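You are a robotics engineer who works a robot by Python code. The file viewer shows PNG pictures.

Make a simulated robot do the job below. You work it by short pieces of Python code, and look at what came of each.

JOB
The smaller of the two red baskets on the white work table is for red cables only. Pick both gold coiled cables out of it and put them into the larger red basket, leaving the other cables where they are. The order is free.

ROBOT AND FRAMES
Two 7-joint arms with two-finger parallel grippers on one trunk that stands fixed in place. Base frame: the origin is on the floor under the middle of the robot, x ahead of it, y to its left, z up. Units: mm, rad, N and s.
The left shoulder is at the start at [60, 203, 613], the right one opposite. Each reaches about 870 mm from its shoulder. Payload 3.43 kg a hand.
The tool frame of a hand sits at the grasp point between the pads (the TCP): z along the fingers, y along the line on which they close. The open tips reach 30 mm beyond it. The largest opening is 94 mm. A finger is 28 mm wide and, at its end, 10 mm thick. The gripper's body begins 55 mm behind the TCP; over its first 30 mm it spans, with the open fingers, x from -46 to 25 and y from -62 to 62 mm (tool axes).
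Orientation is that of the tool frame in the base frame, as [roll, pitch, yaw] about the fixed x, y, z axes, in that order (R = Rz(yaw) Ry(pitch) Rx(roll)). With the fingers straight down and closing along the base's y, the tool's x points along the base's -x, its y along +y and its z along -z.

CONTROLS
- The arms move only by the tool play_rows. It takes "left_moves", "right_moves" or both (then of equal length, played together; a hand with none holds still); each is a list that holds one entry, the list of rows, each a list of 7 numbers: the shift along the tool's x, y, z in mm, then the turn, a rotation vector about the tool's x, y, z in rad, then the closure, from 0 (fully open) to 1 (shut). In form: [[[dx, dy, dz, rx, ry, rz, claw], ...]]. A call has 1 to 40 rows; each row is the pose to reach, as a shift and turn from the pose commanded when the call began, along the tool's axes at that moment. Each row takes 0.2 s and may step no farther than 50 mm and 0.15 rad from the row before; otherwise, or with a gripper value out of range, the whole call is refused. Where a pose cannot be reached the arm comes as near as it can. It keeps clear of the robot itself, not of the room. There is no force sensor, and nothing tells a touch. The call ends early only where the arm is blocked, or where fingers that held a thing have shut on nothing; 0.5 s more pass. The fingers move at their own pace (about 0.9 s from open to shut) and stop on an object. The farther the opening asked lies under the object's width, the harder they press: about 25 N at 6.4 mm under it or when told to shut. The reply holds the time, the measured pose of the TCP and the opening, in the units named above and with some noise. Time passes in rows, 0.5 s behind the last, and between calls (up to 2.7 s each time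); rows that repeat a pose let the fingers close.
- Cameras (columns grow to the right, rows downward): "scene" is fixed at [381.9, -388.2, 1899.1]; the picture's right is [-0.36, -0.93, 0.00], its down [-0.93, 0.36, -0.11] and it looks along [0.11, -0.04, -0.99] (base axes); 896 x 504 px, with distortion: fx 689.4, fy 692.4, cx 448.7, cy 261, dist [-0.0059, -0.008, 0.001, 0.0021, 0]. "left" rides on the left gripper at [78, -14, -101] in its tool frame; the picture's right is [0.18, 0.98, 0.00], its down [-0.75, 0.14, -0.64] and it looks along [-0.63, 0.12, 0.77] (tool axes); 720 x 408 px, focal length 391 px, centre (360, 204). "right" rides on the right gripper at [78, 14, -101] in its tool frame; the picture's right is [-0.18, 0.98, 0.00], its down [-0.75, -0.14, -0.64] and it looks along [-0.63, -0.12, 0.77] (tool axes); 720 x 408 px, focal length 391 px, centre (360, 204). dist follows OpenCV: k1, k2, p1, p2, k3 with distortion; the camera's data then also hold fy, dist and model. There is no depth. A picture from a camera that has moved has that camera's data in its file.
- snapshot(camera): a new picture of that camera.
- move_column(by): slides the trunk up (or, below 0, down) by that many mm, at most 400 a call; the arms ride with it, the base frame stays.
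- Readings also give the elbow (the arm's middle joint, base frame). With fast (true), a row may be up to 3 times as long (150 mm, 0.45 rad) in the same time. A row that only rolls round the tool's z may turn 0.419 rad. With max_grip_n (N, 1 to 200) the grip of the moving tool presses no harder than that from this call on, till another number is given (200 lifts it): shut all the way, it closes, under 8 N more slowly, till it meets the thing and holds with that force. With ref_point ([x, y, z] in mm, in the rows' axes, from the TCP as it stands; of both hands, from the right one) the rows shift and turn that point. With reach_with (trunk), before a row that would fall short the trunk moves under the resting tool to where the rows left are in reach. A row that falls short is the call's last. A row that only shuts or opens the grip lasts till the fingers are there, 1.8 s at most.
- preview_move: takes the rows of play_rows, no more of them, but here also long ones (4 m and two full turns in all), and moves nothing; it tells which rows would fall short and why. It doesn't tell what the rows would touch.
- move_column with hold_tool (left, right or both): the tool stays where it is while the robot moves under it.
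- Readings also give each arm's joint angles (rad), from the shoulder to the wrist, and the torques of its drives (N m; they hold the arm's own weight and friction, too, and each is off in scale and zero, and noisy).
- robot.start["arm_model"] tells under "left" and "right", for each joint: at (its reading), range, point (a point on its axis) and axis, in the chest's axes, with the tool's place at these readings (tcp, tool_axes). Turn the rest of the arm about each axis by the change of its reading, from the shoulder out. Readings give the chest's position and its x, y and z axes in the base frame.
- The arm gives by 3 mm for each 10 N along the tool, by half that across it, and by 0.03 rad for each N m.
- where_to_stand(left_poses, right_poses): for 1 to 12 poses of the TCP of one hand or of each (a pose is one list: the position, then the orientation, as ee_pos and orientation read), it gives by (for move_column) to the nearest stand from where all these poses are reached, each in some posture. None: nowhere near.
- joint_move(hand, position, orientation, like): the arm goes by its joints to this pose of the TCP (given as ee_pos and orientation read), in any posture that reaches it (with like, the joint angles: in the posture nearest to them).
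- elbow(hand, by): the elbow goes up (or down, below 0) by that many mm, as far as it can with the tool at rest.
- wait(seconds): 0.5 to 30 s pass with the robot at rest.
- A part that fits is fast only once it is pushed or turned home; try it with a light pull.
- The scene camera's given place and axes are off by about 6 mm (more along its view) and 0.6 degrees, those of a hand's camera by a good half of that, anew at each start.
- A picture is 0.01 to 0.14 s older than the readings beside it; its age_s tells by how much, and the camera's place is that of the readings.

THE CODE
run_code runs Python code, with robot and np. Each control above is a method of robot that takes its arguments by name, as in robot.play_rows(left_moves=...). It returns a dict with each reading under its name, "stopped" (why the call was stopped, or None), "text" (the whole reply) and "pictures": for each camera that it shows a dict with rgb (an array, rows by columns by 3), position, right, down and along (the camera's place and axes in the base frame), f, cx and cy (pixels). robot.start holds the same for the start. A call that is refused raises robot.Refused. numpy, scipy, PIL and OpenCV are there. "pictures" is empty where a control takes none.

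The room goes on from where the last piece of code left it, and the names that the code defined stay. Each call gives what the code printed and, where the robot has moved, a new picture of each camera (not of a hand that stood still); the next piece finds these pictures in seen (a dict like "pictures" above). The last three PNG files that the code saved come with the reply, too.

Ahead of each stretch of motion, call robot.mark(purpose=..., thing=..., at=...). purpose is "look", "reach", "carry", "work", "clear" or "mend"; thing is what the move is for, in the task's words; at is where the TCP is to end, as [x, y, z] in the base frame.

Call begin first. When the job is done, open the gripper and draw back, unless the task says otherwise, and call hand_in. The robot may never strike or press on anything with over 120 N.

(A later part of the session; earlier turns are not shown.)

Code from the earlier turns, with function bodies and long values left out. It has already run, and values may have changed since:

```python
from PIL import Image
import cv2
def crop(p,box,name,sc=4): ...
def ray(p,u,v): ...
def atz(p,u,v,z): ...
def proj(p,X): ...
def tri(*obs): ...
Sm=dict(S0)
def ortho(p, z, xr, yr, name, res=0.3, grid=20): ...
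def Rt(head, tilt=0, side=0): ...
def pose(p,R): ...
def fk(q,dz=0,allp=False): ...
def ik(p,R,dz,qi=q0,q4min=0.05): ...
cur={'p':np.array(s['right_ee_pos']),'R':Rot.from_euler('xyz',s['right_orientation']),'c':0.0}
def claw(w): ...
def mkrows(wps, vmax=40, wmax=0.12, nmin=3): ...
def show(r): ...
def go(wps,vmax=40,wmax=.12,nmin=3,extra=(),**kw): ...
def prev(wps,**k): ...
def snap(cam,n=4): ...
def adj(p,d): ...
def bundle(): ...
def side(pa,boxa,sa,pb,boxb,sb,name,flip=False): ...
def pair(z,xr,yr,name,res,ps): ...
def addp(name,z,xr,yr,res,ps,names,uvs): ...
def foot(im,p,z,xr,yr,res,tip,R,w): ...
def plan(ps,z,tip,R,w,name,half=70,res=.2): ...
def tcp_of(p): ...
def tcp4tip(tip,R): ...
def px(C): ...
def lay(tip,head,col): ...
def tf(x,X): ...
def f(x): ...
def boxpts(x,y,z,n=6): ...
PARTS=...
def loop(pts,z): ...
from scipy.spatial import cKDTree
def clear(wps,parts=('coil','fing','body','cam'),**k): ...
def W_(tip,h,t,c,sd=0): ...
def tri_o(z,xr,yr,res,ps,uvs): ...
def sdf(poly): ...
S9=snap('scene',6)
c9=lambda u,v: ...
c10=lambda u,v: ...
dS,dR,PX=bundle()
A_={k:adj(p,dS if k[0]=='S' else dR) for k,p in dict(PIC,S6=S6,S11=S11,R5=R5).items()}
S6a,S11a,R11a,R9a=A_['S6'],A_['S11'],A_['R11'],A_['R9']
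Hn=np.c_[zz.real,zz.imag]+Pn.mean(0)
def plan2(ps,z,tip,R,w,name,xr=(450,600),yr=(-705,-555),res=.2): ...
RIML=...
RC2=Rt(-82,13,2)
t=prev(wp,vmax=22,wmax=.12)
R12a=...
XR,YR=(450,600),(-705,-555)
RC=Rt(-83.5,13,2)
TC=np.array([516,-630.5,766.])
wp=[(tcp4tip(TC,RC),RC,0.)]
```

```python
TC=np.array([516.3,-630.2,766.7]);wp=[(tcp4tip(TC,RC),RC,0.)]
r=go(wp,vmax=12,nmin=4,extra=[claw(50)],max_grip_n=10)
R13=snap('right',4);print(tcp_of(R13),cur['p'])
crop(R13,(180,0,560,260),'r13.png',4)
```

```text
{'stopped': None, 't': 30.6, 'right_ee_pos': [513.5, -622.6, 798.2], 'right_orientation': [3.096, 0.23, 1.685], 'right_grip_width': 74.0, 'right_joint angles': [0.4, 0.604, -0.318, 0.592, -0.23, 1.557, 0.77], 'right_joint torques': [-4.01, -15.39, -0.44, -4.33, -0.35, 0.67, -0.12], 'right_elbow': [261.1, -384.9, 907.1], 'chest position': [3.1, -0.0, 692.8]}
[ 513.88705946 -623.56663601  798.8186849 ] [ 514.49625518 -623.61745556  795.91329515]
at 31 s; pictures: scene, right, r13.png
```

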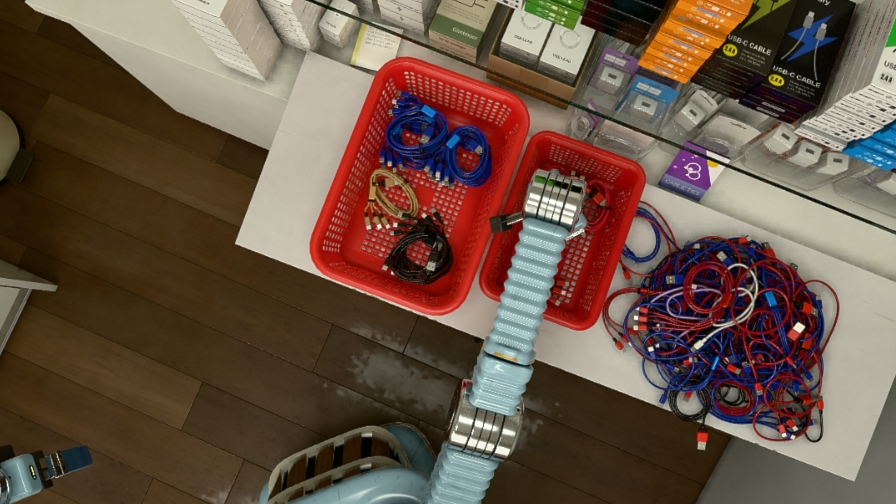

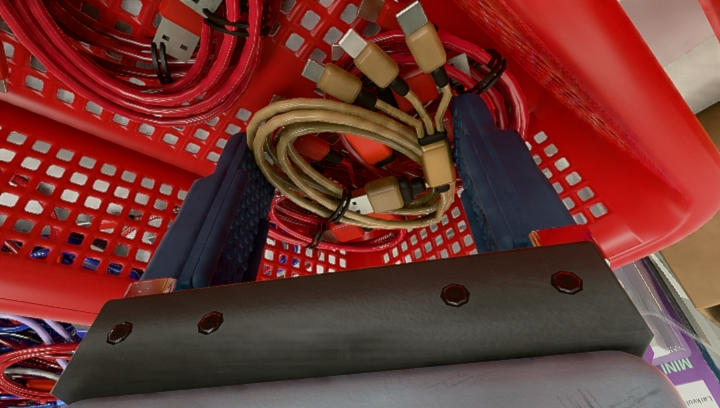

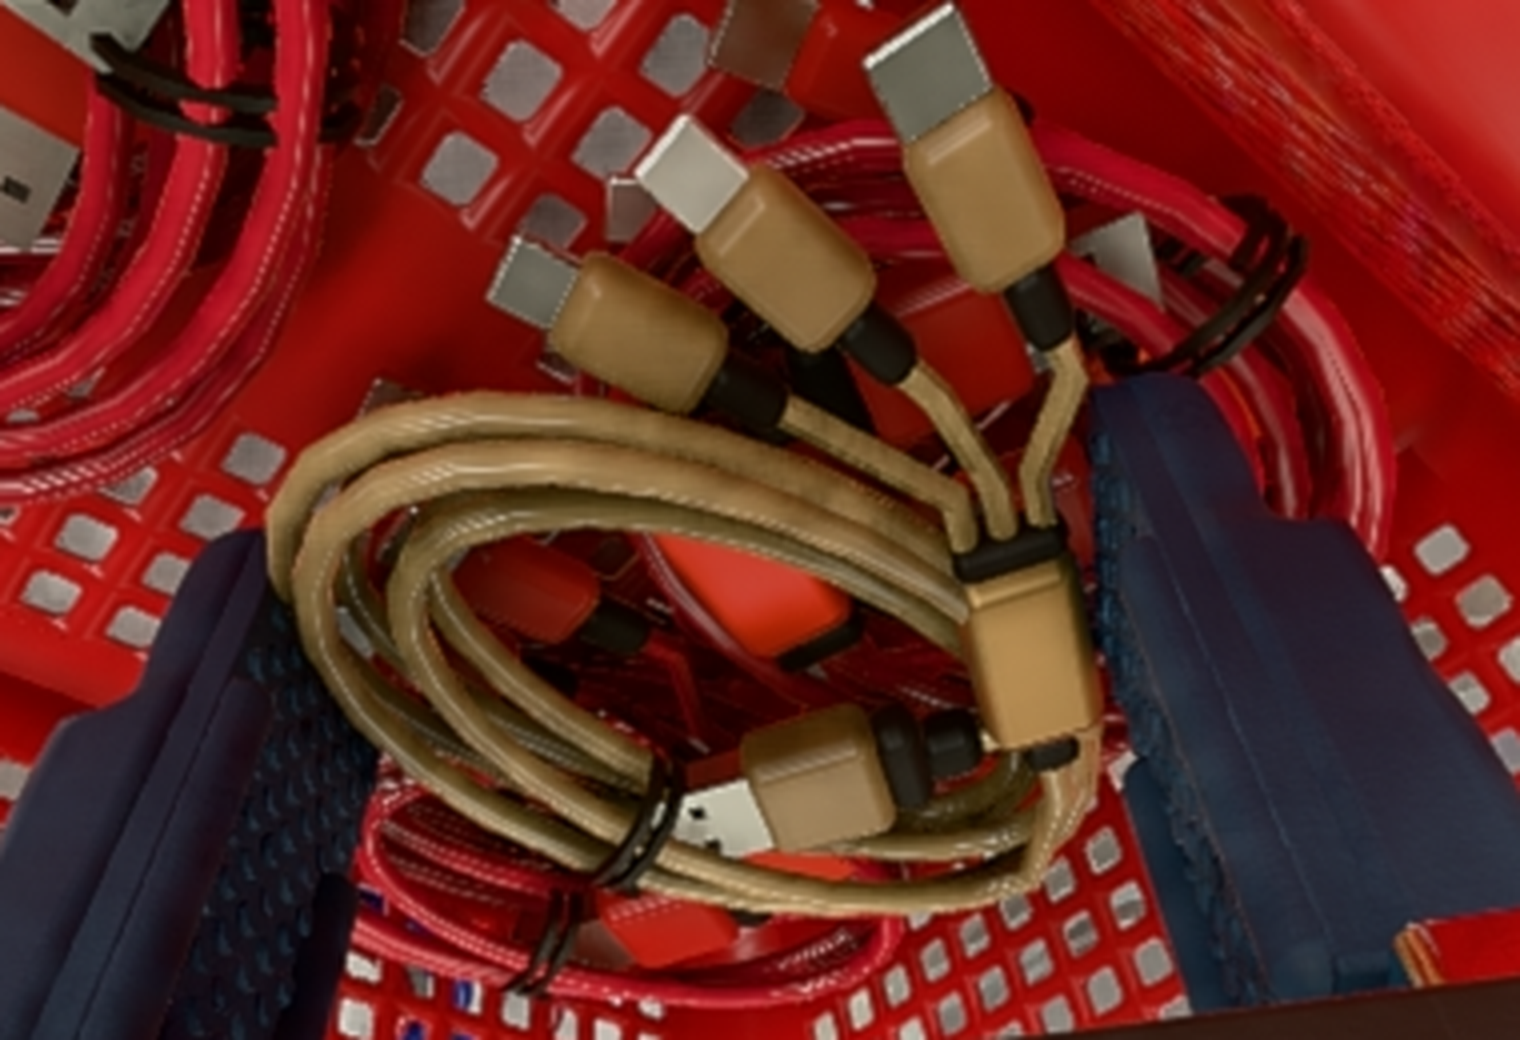

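```python
HD=np.concatenate([np.linspace(Hn[i],Hn[(i+1)%len(Hn)],4) for i in range(len(Hn))])
OB=np.array([RC.inv().apply(np.r_[o,767]-tcp_of(R13)) for o in HD]);PARTS['coil']=OB
cc=claw(50)
wp=[W_((513,-625,805),-83,16,cc,3),W_((492,-615,855),-74,20,cc,3)]
clear(wp,vmax=18)
robot.mark(purpose='carry',thing='second gold coiled cable to the larger red basket',at=[608.,-396.,806.])
r=go(wp,vmax=18)
R14=snap('right',3);crop(R14,(180,0,560,260),'r14.png',4)
```

```text
{'coilL': 48, 'coilS': 30, 'fingL': 61, 'fingS': 51, 'bodyL': 28, 'bodyS': 35, 'camL': 16, 'camS': 40} reach 653
8 every row is in reach
{'stopped': None, 't': 32.7, 'right_ee_pos': [488.8, -606.0, 884.1], 'right_orientation': [3.092, 0.354, 1.849], 'right_grip_width': 68.6, 'right_joint angles': [0.281, 0.426, -0.332, 0.679, -0.337, 1.546, 0.628], 'right_joint torques': [-4.36, -15.54, 1.04, -6.68, -0.06, -0.38, -0.05], 'right_elbow': [224.6, -361.6, 954.7], 'chest position': [3.1, -0.2, 692.7]}
at 33 s; pictures: scene, right, r14.png
```

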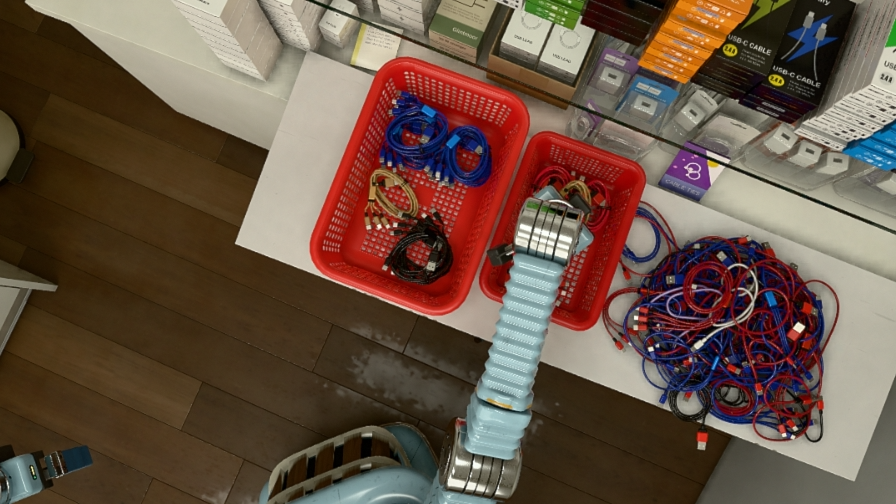

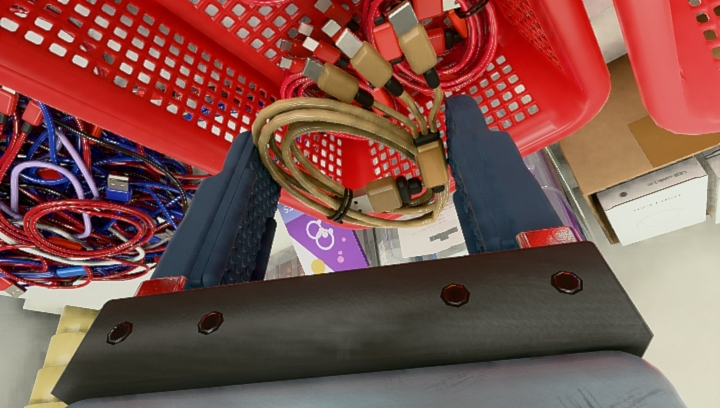

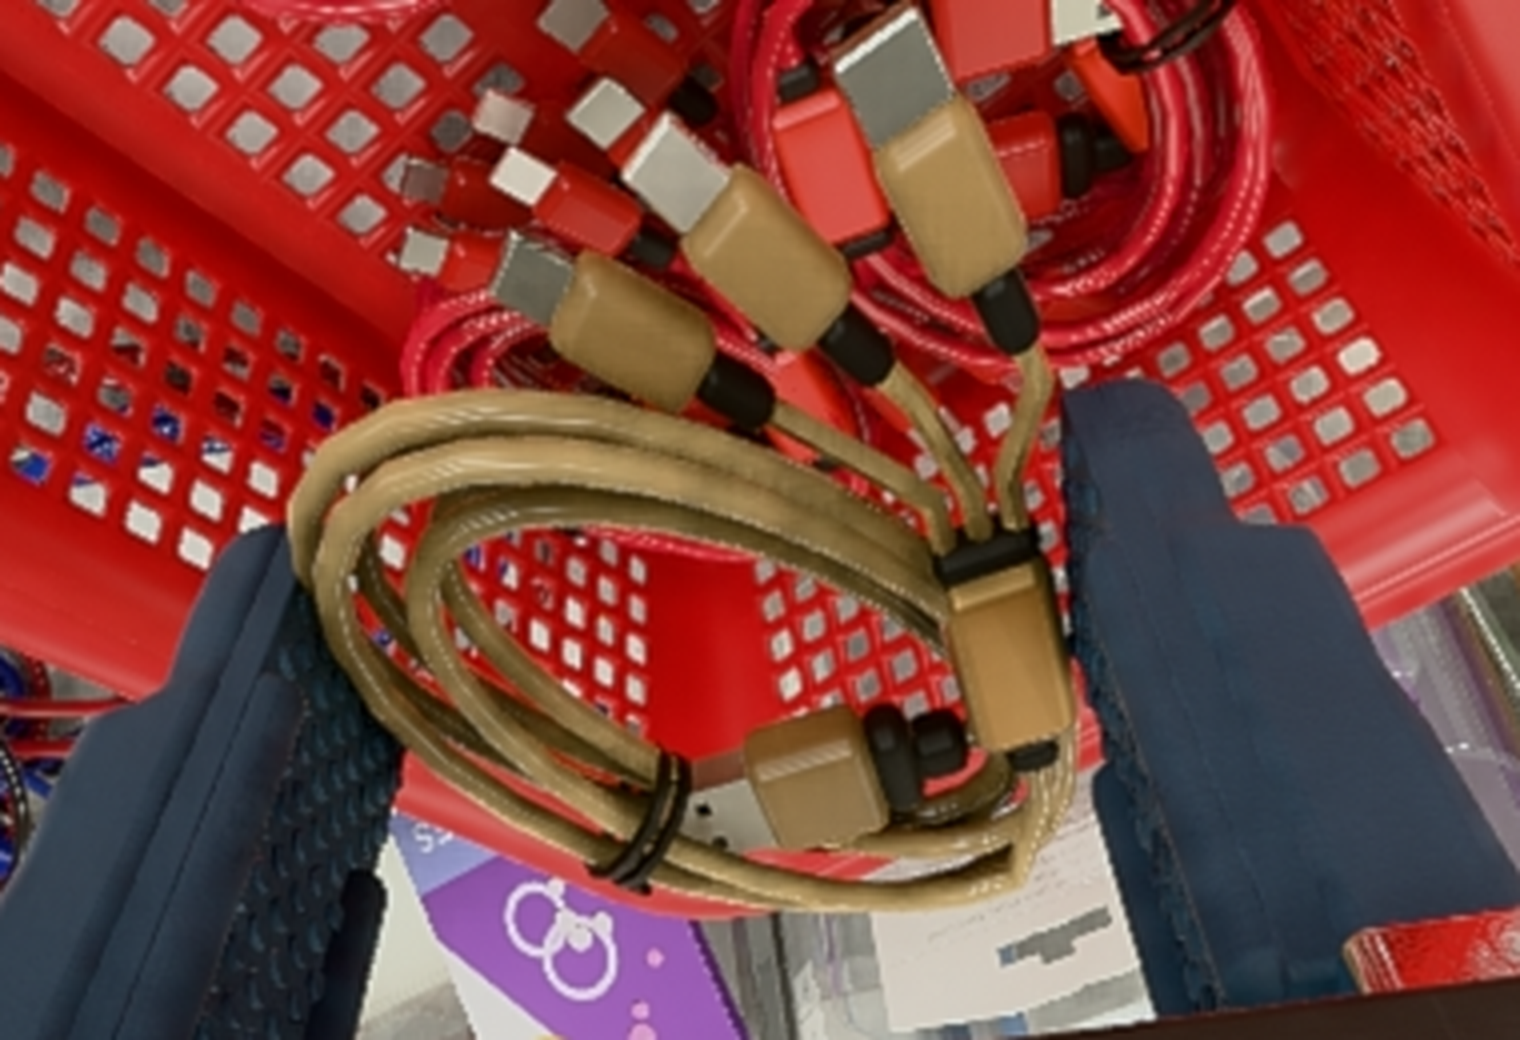

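```python
S9a=adj(S9,dS);xr=(520,740);yr=(-510,-290);res=.22
im=ortho(S9a,770,xr,yr,None,res=res,grid=20)
end=W_((617,-393,774),-45,5,cc,1)
cv2.polylines(im,[px((end[1].apply(OB)+end[0])[:,:2])],True,(255,255,0),2)
foot(im,None,0,xr,yr,res,np.array([617,-393,774.]),end[1],88);Image.fromarray(im).save('lay.png')
print((end[1].apply(OB)+end[0])[::6].round())
PARTS['fing']=boxpts((-14,14),(-60,60),(-55,30))
wp=[W_((485,-598,902),-68,22,cc,3),W_((585,-425,905),-48,20,cc,2),W_((613,-395,830),-45,11,cc,1),end]
clear(wp,vmax=30)
```

```text
[[ 599. -331.  779.]
 [ 590. -347.  778.]
 [ 581. -367.  778.]
 [ 575. -389.  776.]
 [ 574. -404.  775.]
 [ 591. -419.  772.]
 [ 620. -426.  768.]
 [ 652. -421.  765.]
 [ 669. -412.  764.]
 [ 673. -390.  765.]
 [ 659. -375.  768.]
 [ 633. -351.  773.]
 [ 617. -337.  776.]]
{'coilL': 47, 'coilS': 49, 'fingL': 36, 'fingS': 52, 'bodyL': 38, 'bodyS': 103, 'camL': 45, 'camS': 111} reach 654
14 every row is in reach
at 33 s; pictures: scene, lay.png
```

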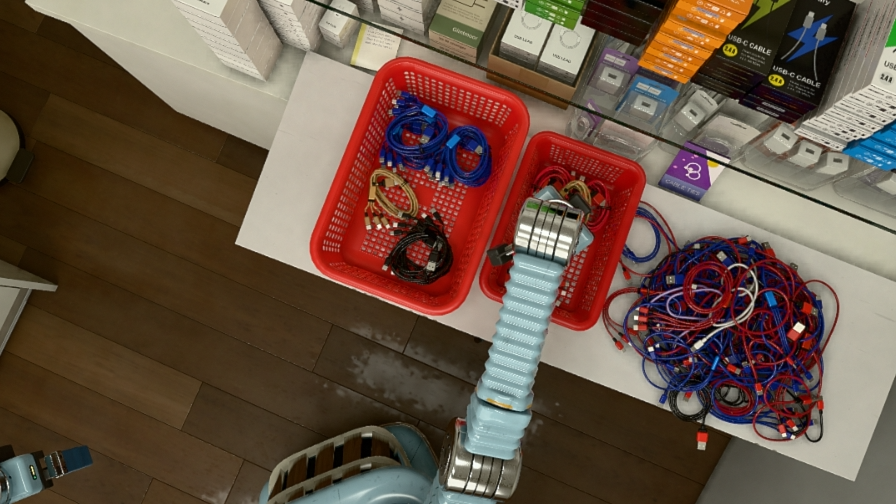

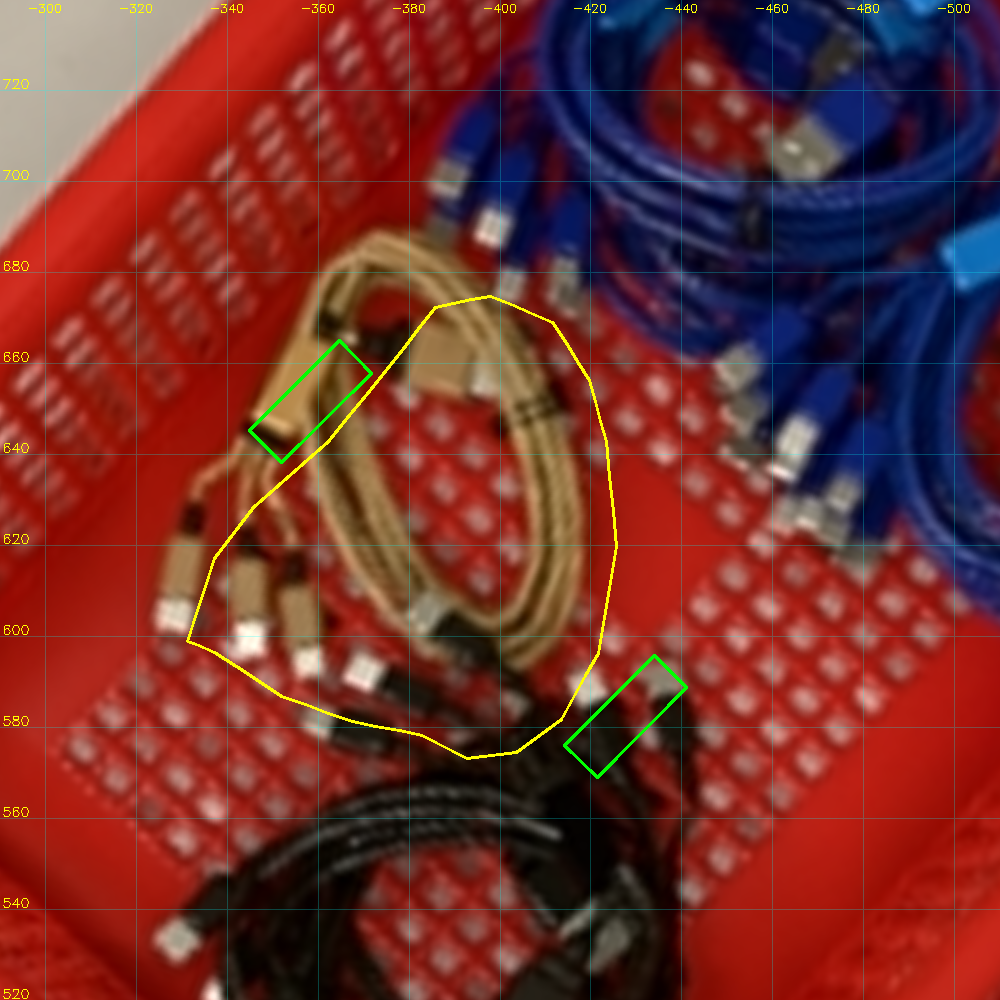

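```python
wp[-1]=W_((617,-393,779),-45,5,cc,1)
robot.mark(purpose='carry',thing='second gold coiled cable to the larger red basket',at=[float(x) for x in wp[-1][0]])
r=go(wp,vmax=30)
R15=snap('right',3);crop(R15,(160,0,600,270),'r15.png',3);print(tcp_of(R15),cur['p'])
```

```text
{'stopped': None, 't': 35.9, 'right_ee_pos': [612.4, -390.8, 809.1], 'right_orientation': [3.128, 0.089, 2.354], 'right_grip_width': 67.9, 'right_joint angles': [0.04, 0.674, -0.171, 0.637, -0.278, 1.684, 0.553], 'right_joint torques': [-6.6, -18.08, 1.18, -6.52, 0.0, -0.14, -0.01], 'right_elbow': [300.6, -301.4, 918.8], 'chest position': [3.4, 0.1, 692.7]}
[ 614.53145504 -390.03460502  808.15440375] [ 614.78120764 -391.52165054  808.88128918]
at 36 s; pictures: scene, right, r15.png
```

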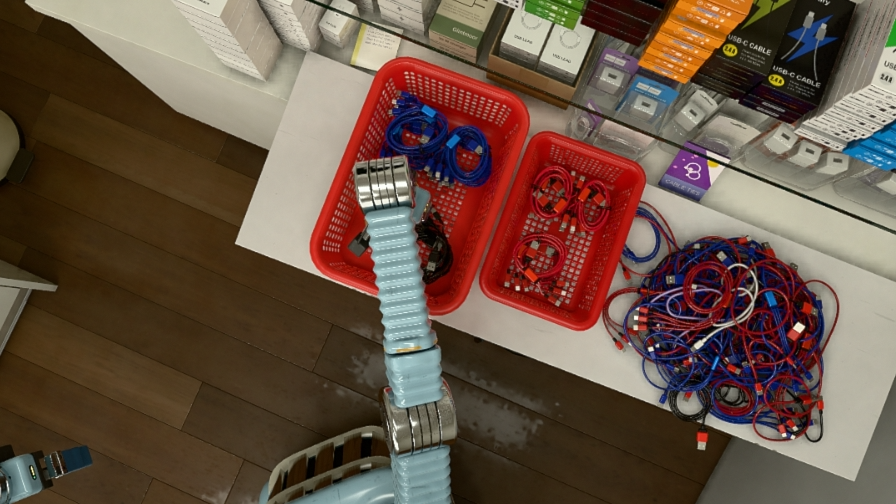

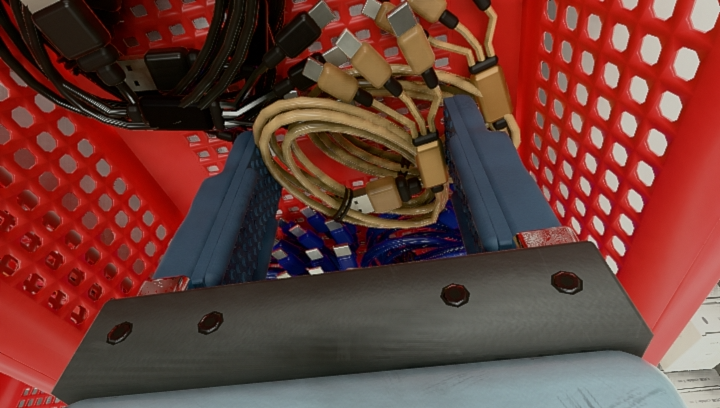

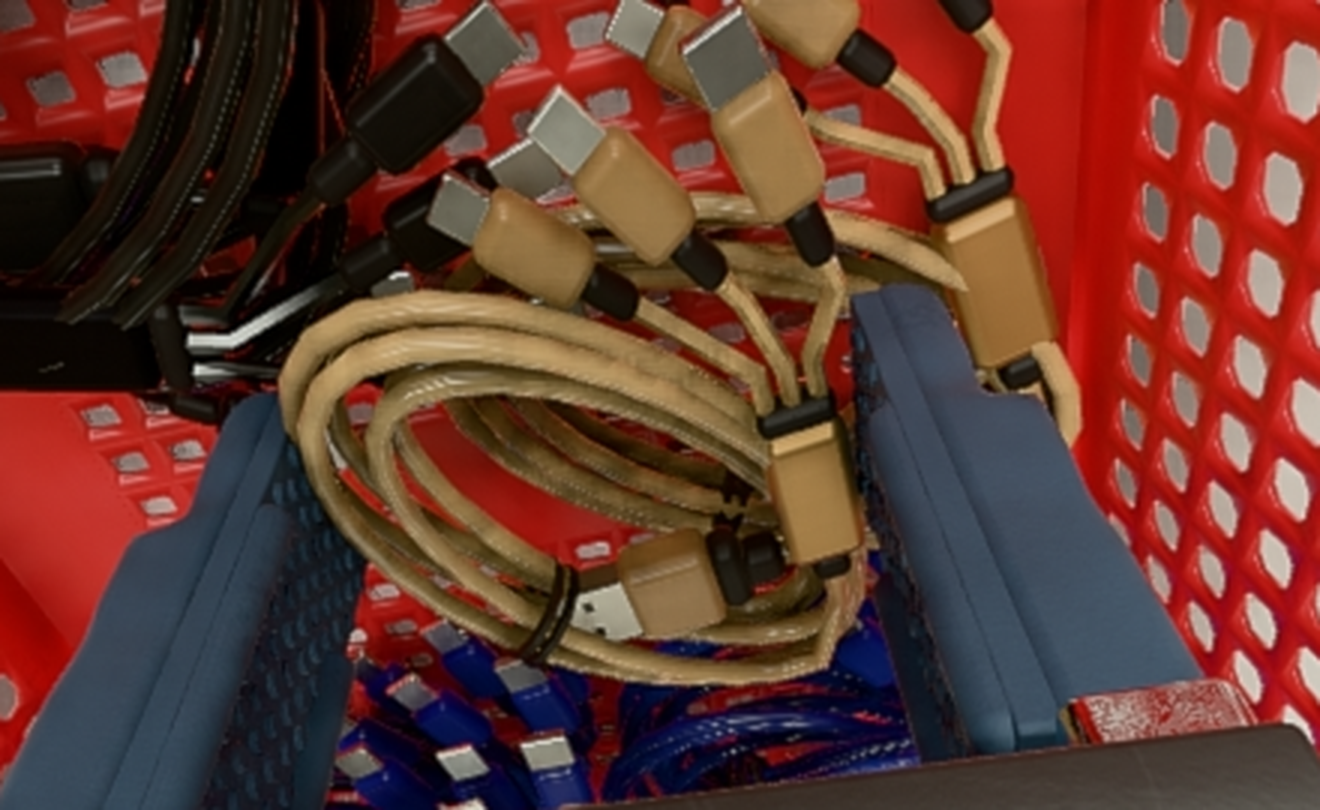

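```python
cur['c']=0.
wp=[W_((610,-392,830),-45,11,0.,1),W_((585,-385,905),-42,18,0.,1),W_((400,-270,905),-25,8,0.,0)]
clear(wp,parts=('fing','body','cam'),vmax=35)
robot.mark(purpose='clear',thing='second gold coiled cable in the larger red basket',at=[float(x) for x in wp[-1][0]])
rows,W=mkrows(wp,vmax=35)
r=robot.play_rows(right_moves=[[[0,0,0,0,0,0,0.]]+rows]);show(r);cur.update(p=wp[-1][0],R=wp[-1][1])
SE=snap('scene',8)
side(Sm,(300,45,660,335),2,SE,(300,45,660,335),2,'cmp.png')
side(Sm,(345,80,505,295),5,SE,(345,80,505,295),5,'cmpL.png')
side(Sm,(470,120,655,335),4,SE,(470,120,655,335),4,'cmpS.png')
```

```text
{'fingL': 37, 'fingS': 92, 'bodyL': 42, 'bodyS': 105, 'camL': 50, 'camS': 165} reach 651
12 every row is in reach
{'stopped': None, 't': 39.3, 'right_ee_pos': [395.3, -267.8, 935.0], 'right_orientation': [-3.137, 0.141, 2.701], 'right_grip_width': 93.5, 'right_joint angles': [-0.391, -0.049, -0.061, 1.438, -0.442, 1.744, 0.67], 'right_joint torques': [-2.38, -4.33, 2.72, -6.32, 0.05, -0.07, -0.06], 'right_elbow': [77.9, -316.4, 1018.0], 'chest position': [2.8, 0.3, 692.7]}
at 39 s; pictures: scene, right, cmp.png, cmpL.png, cmpS.png
```

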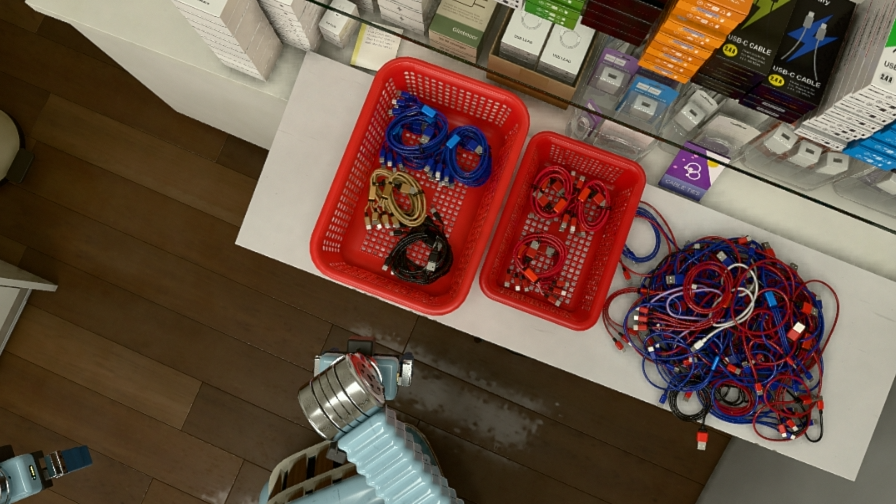

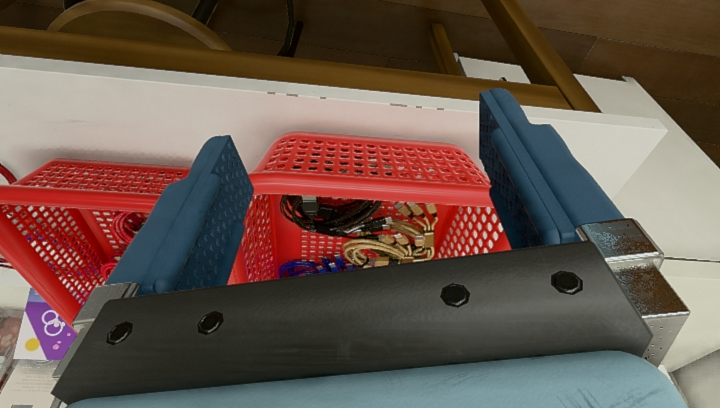

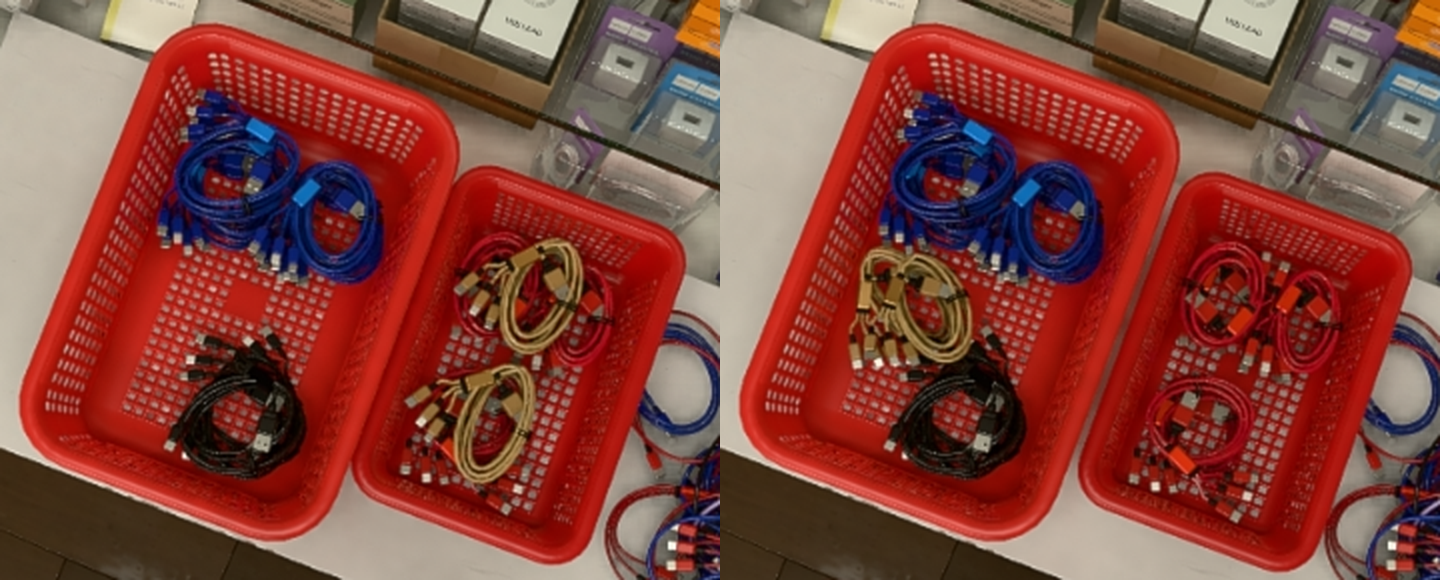

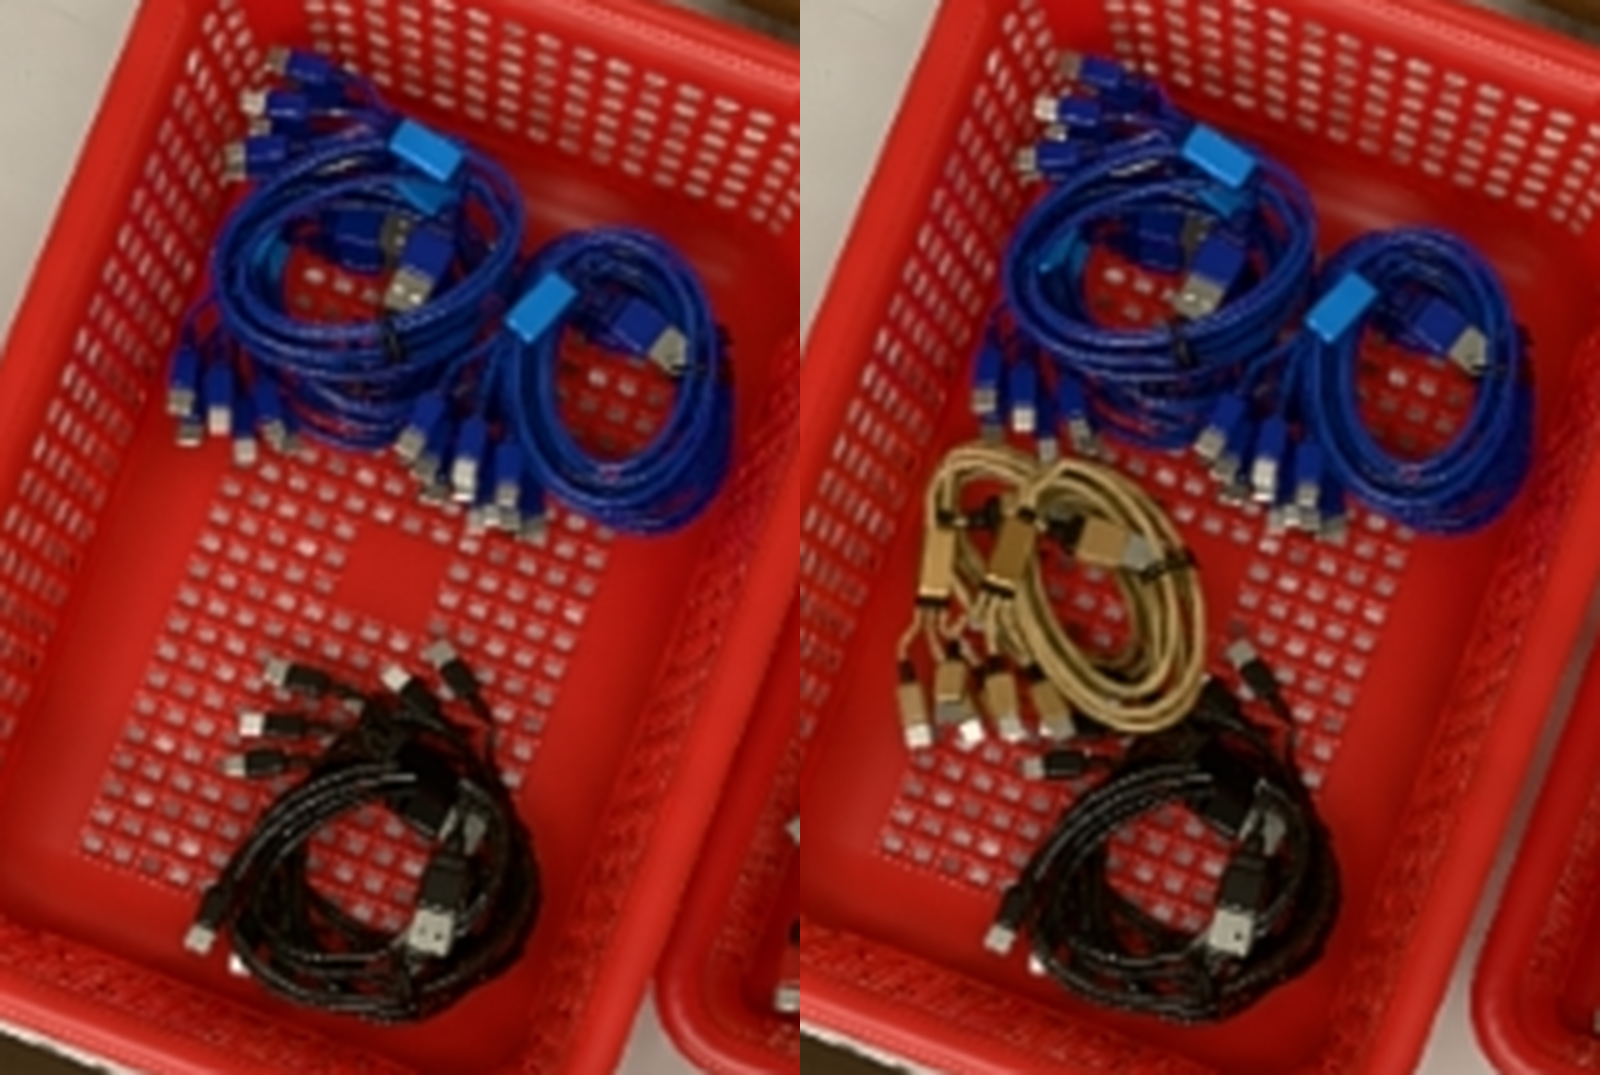

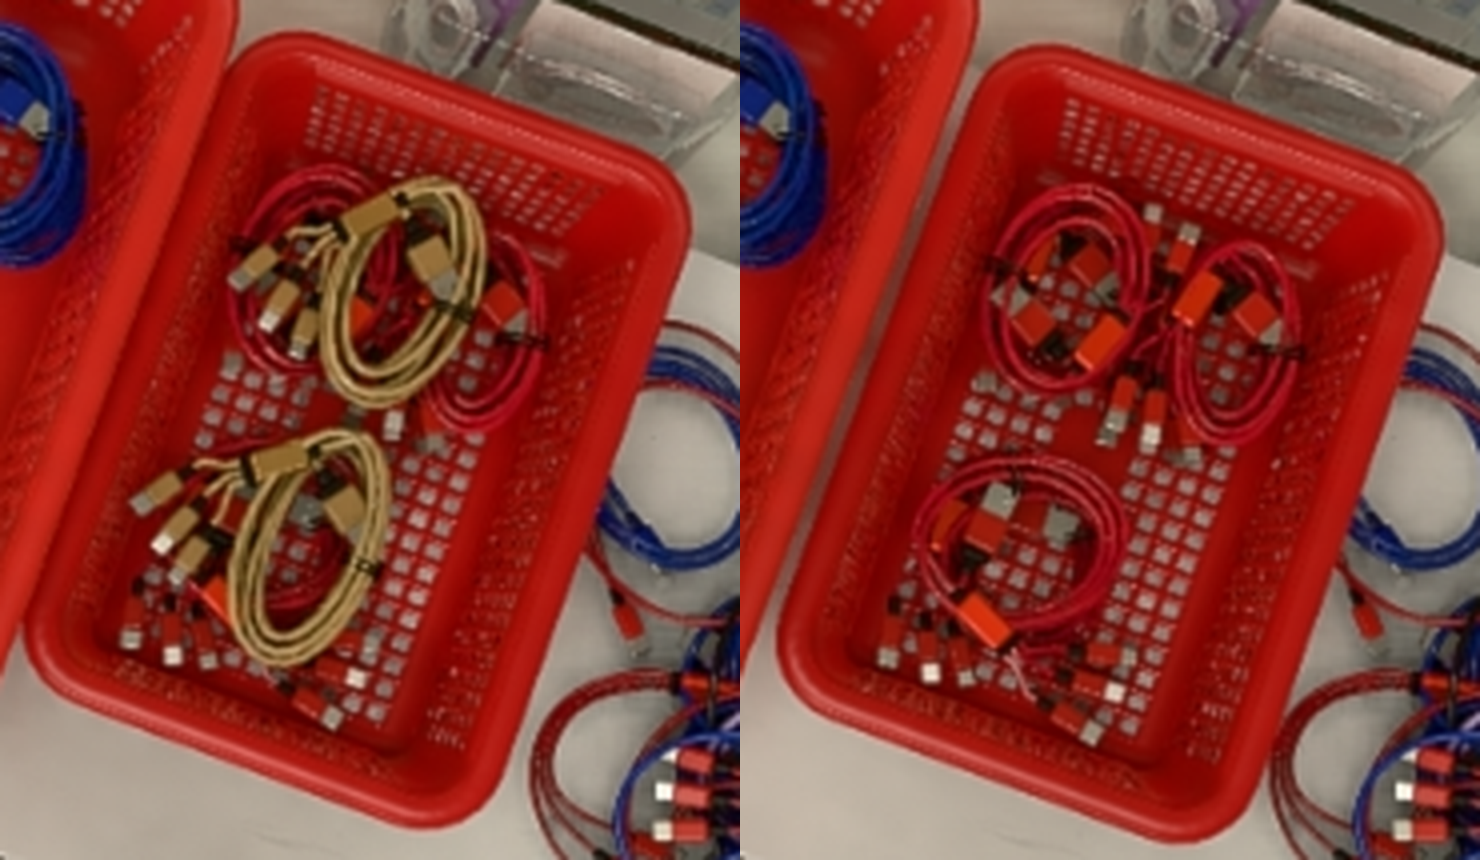

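Request:
hand_in()

```text
Handed in.
```

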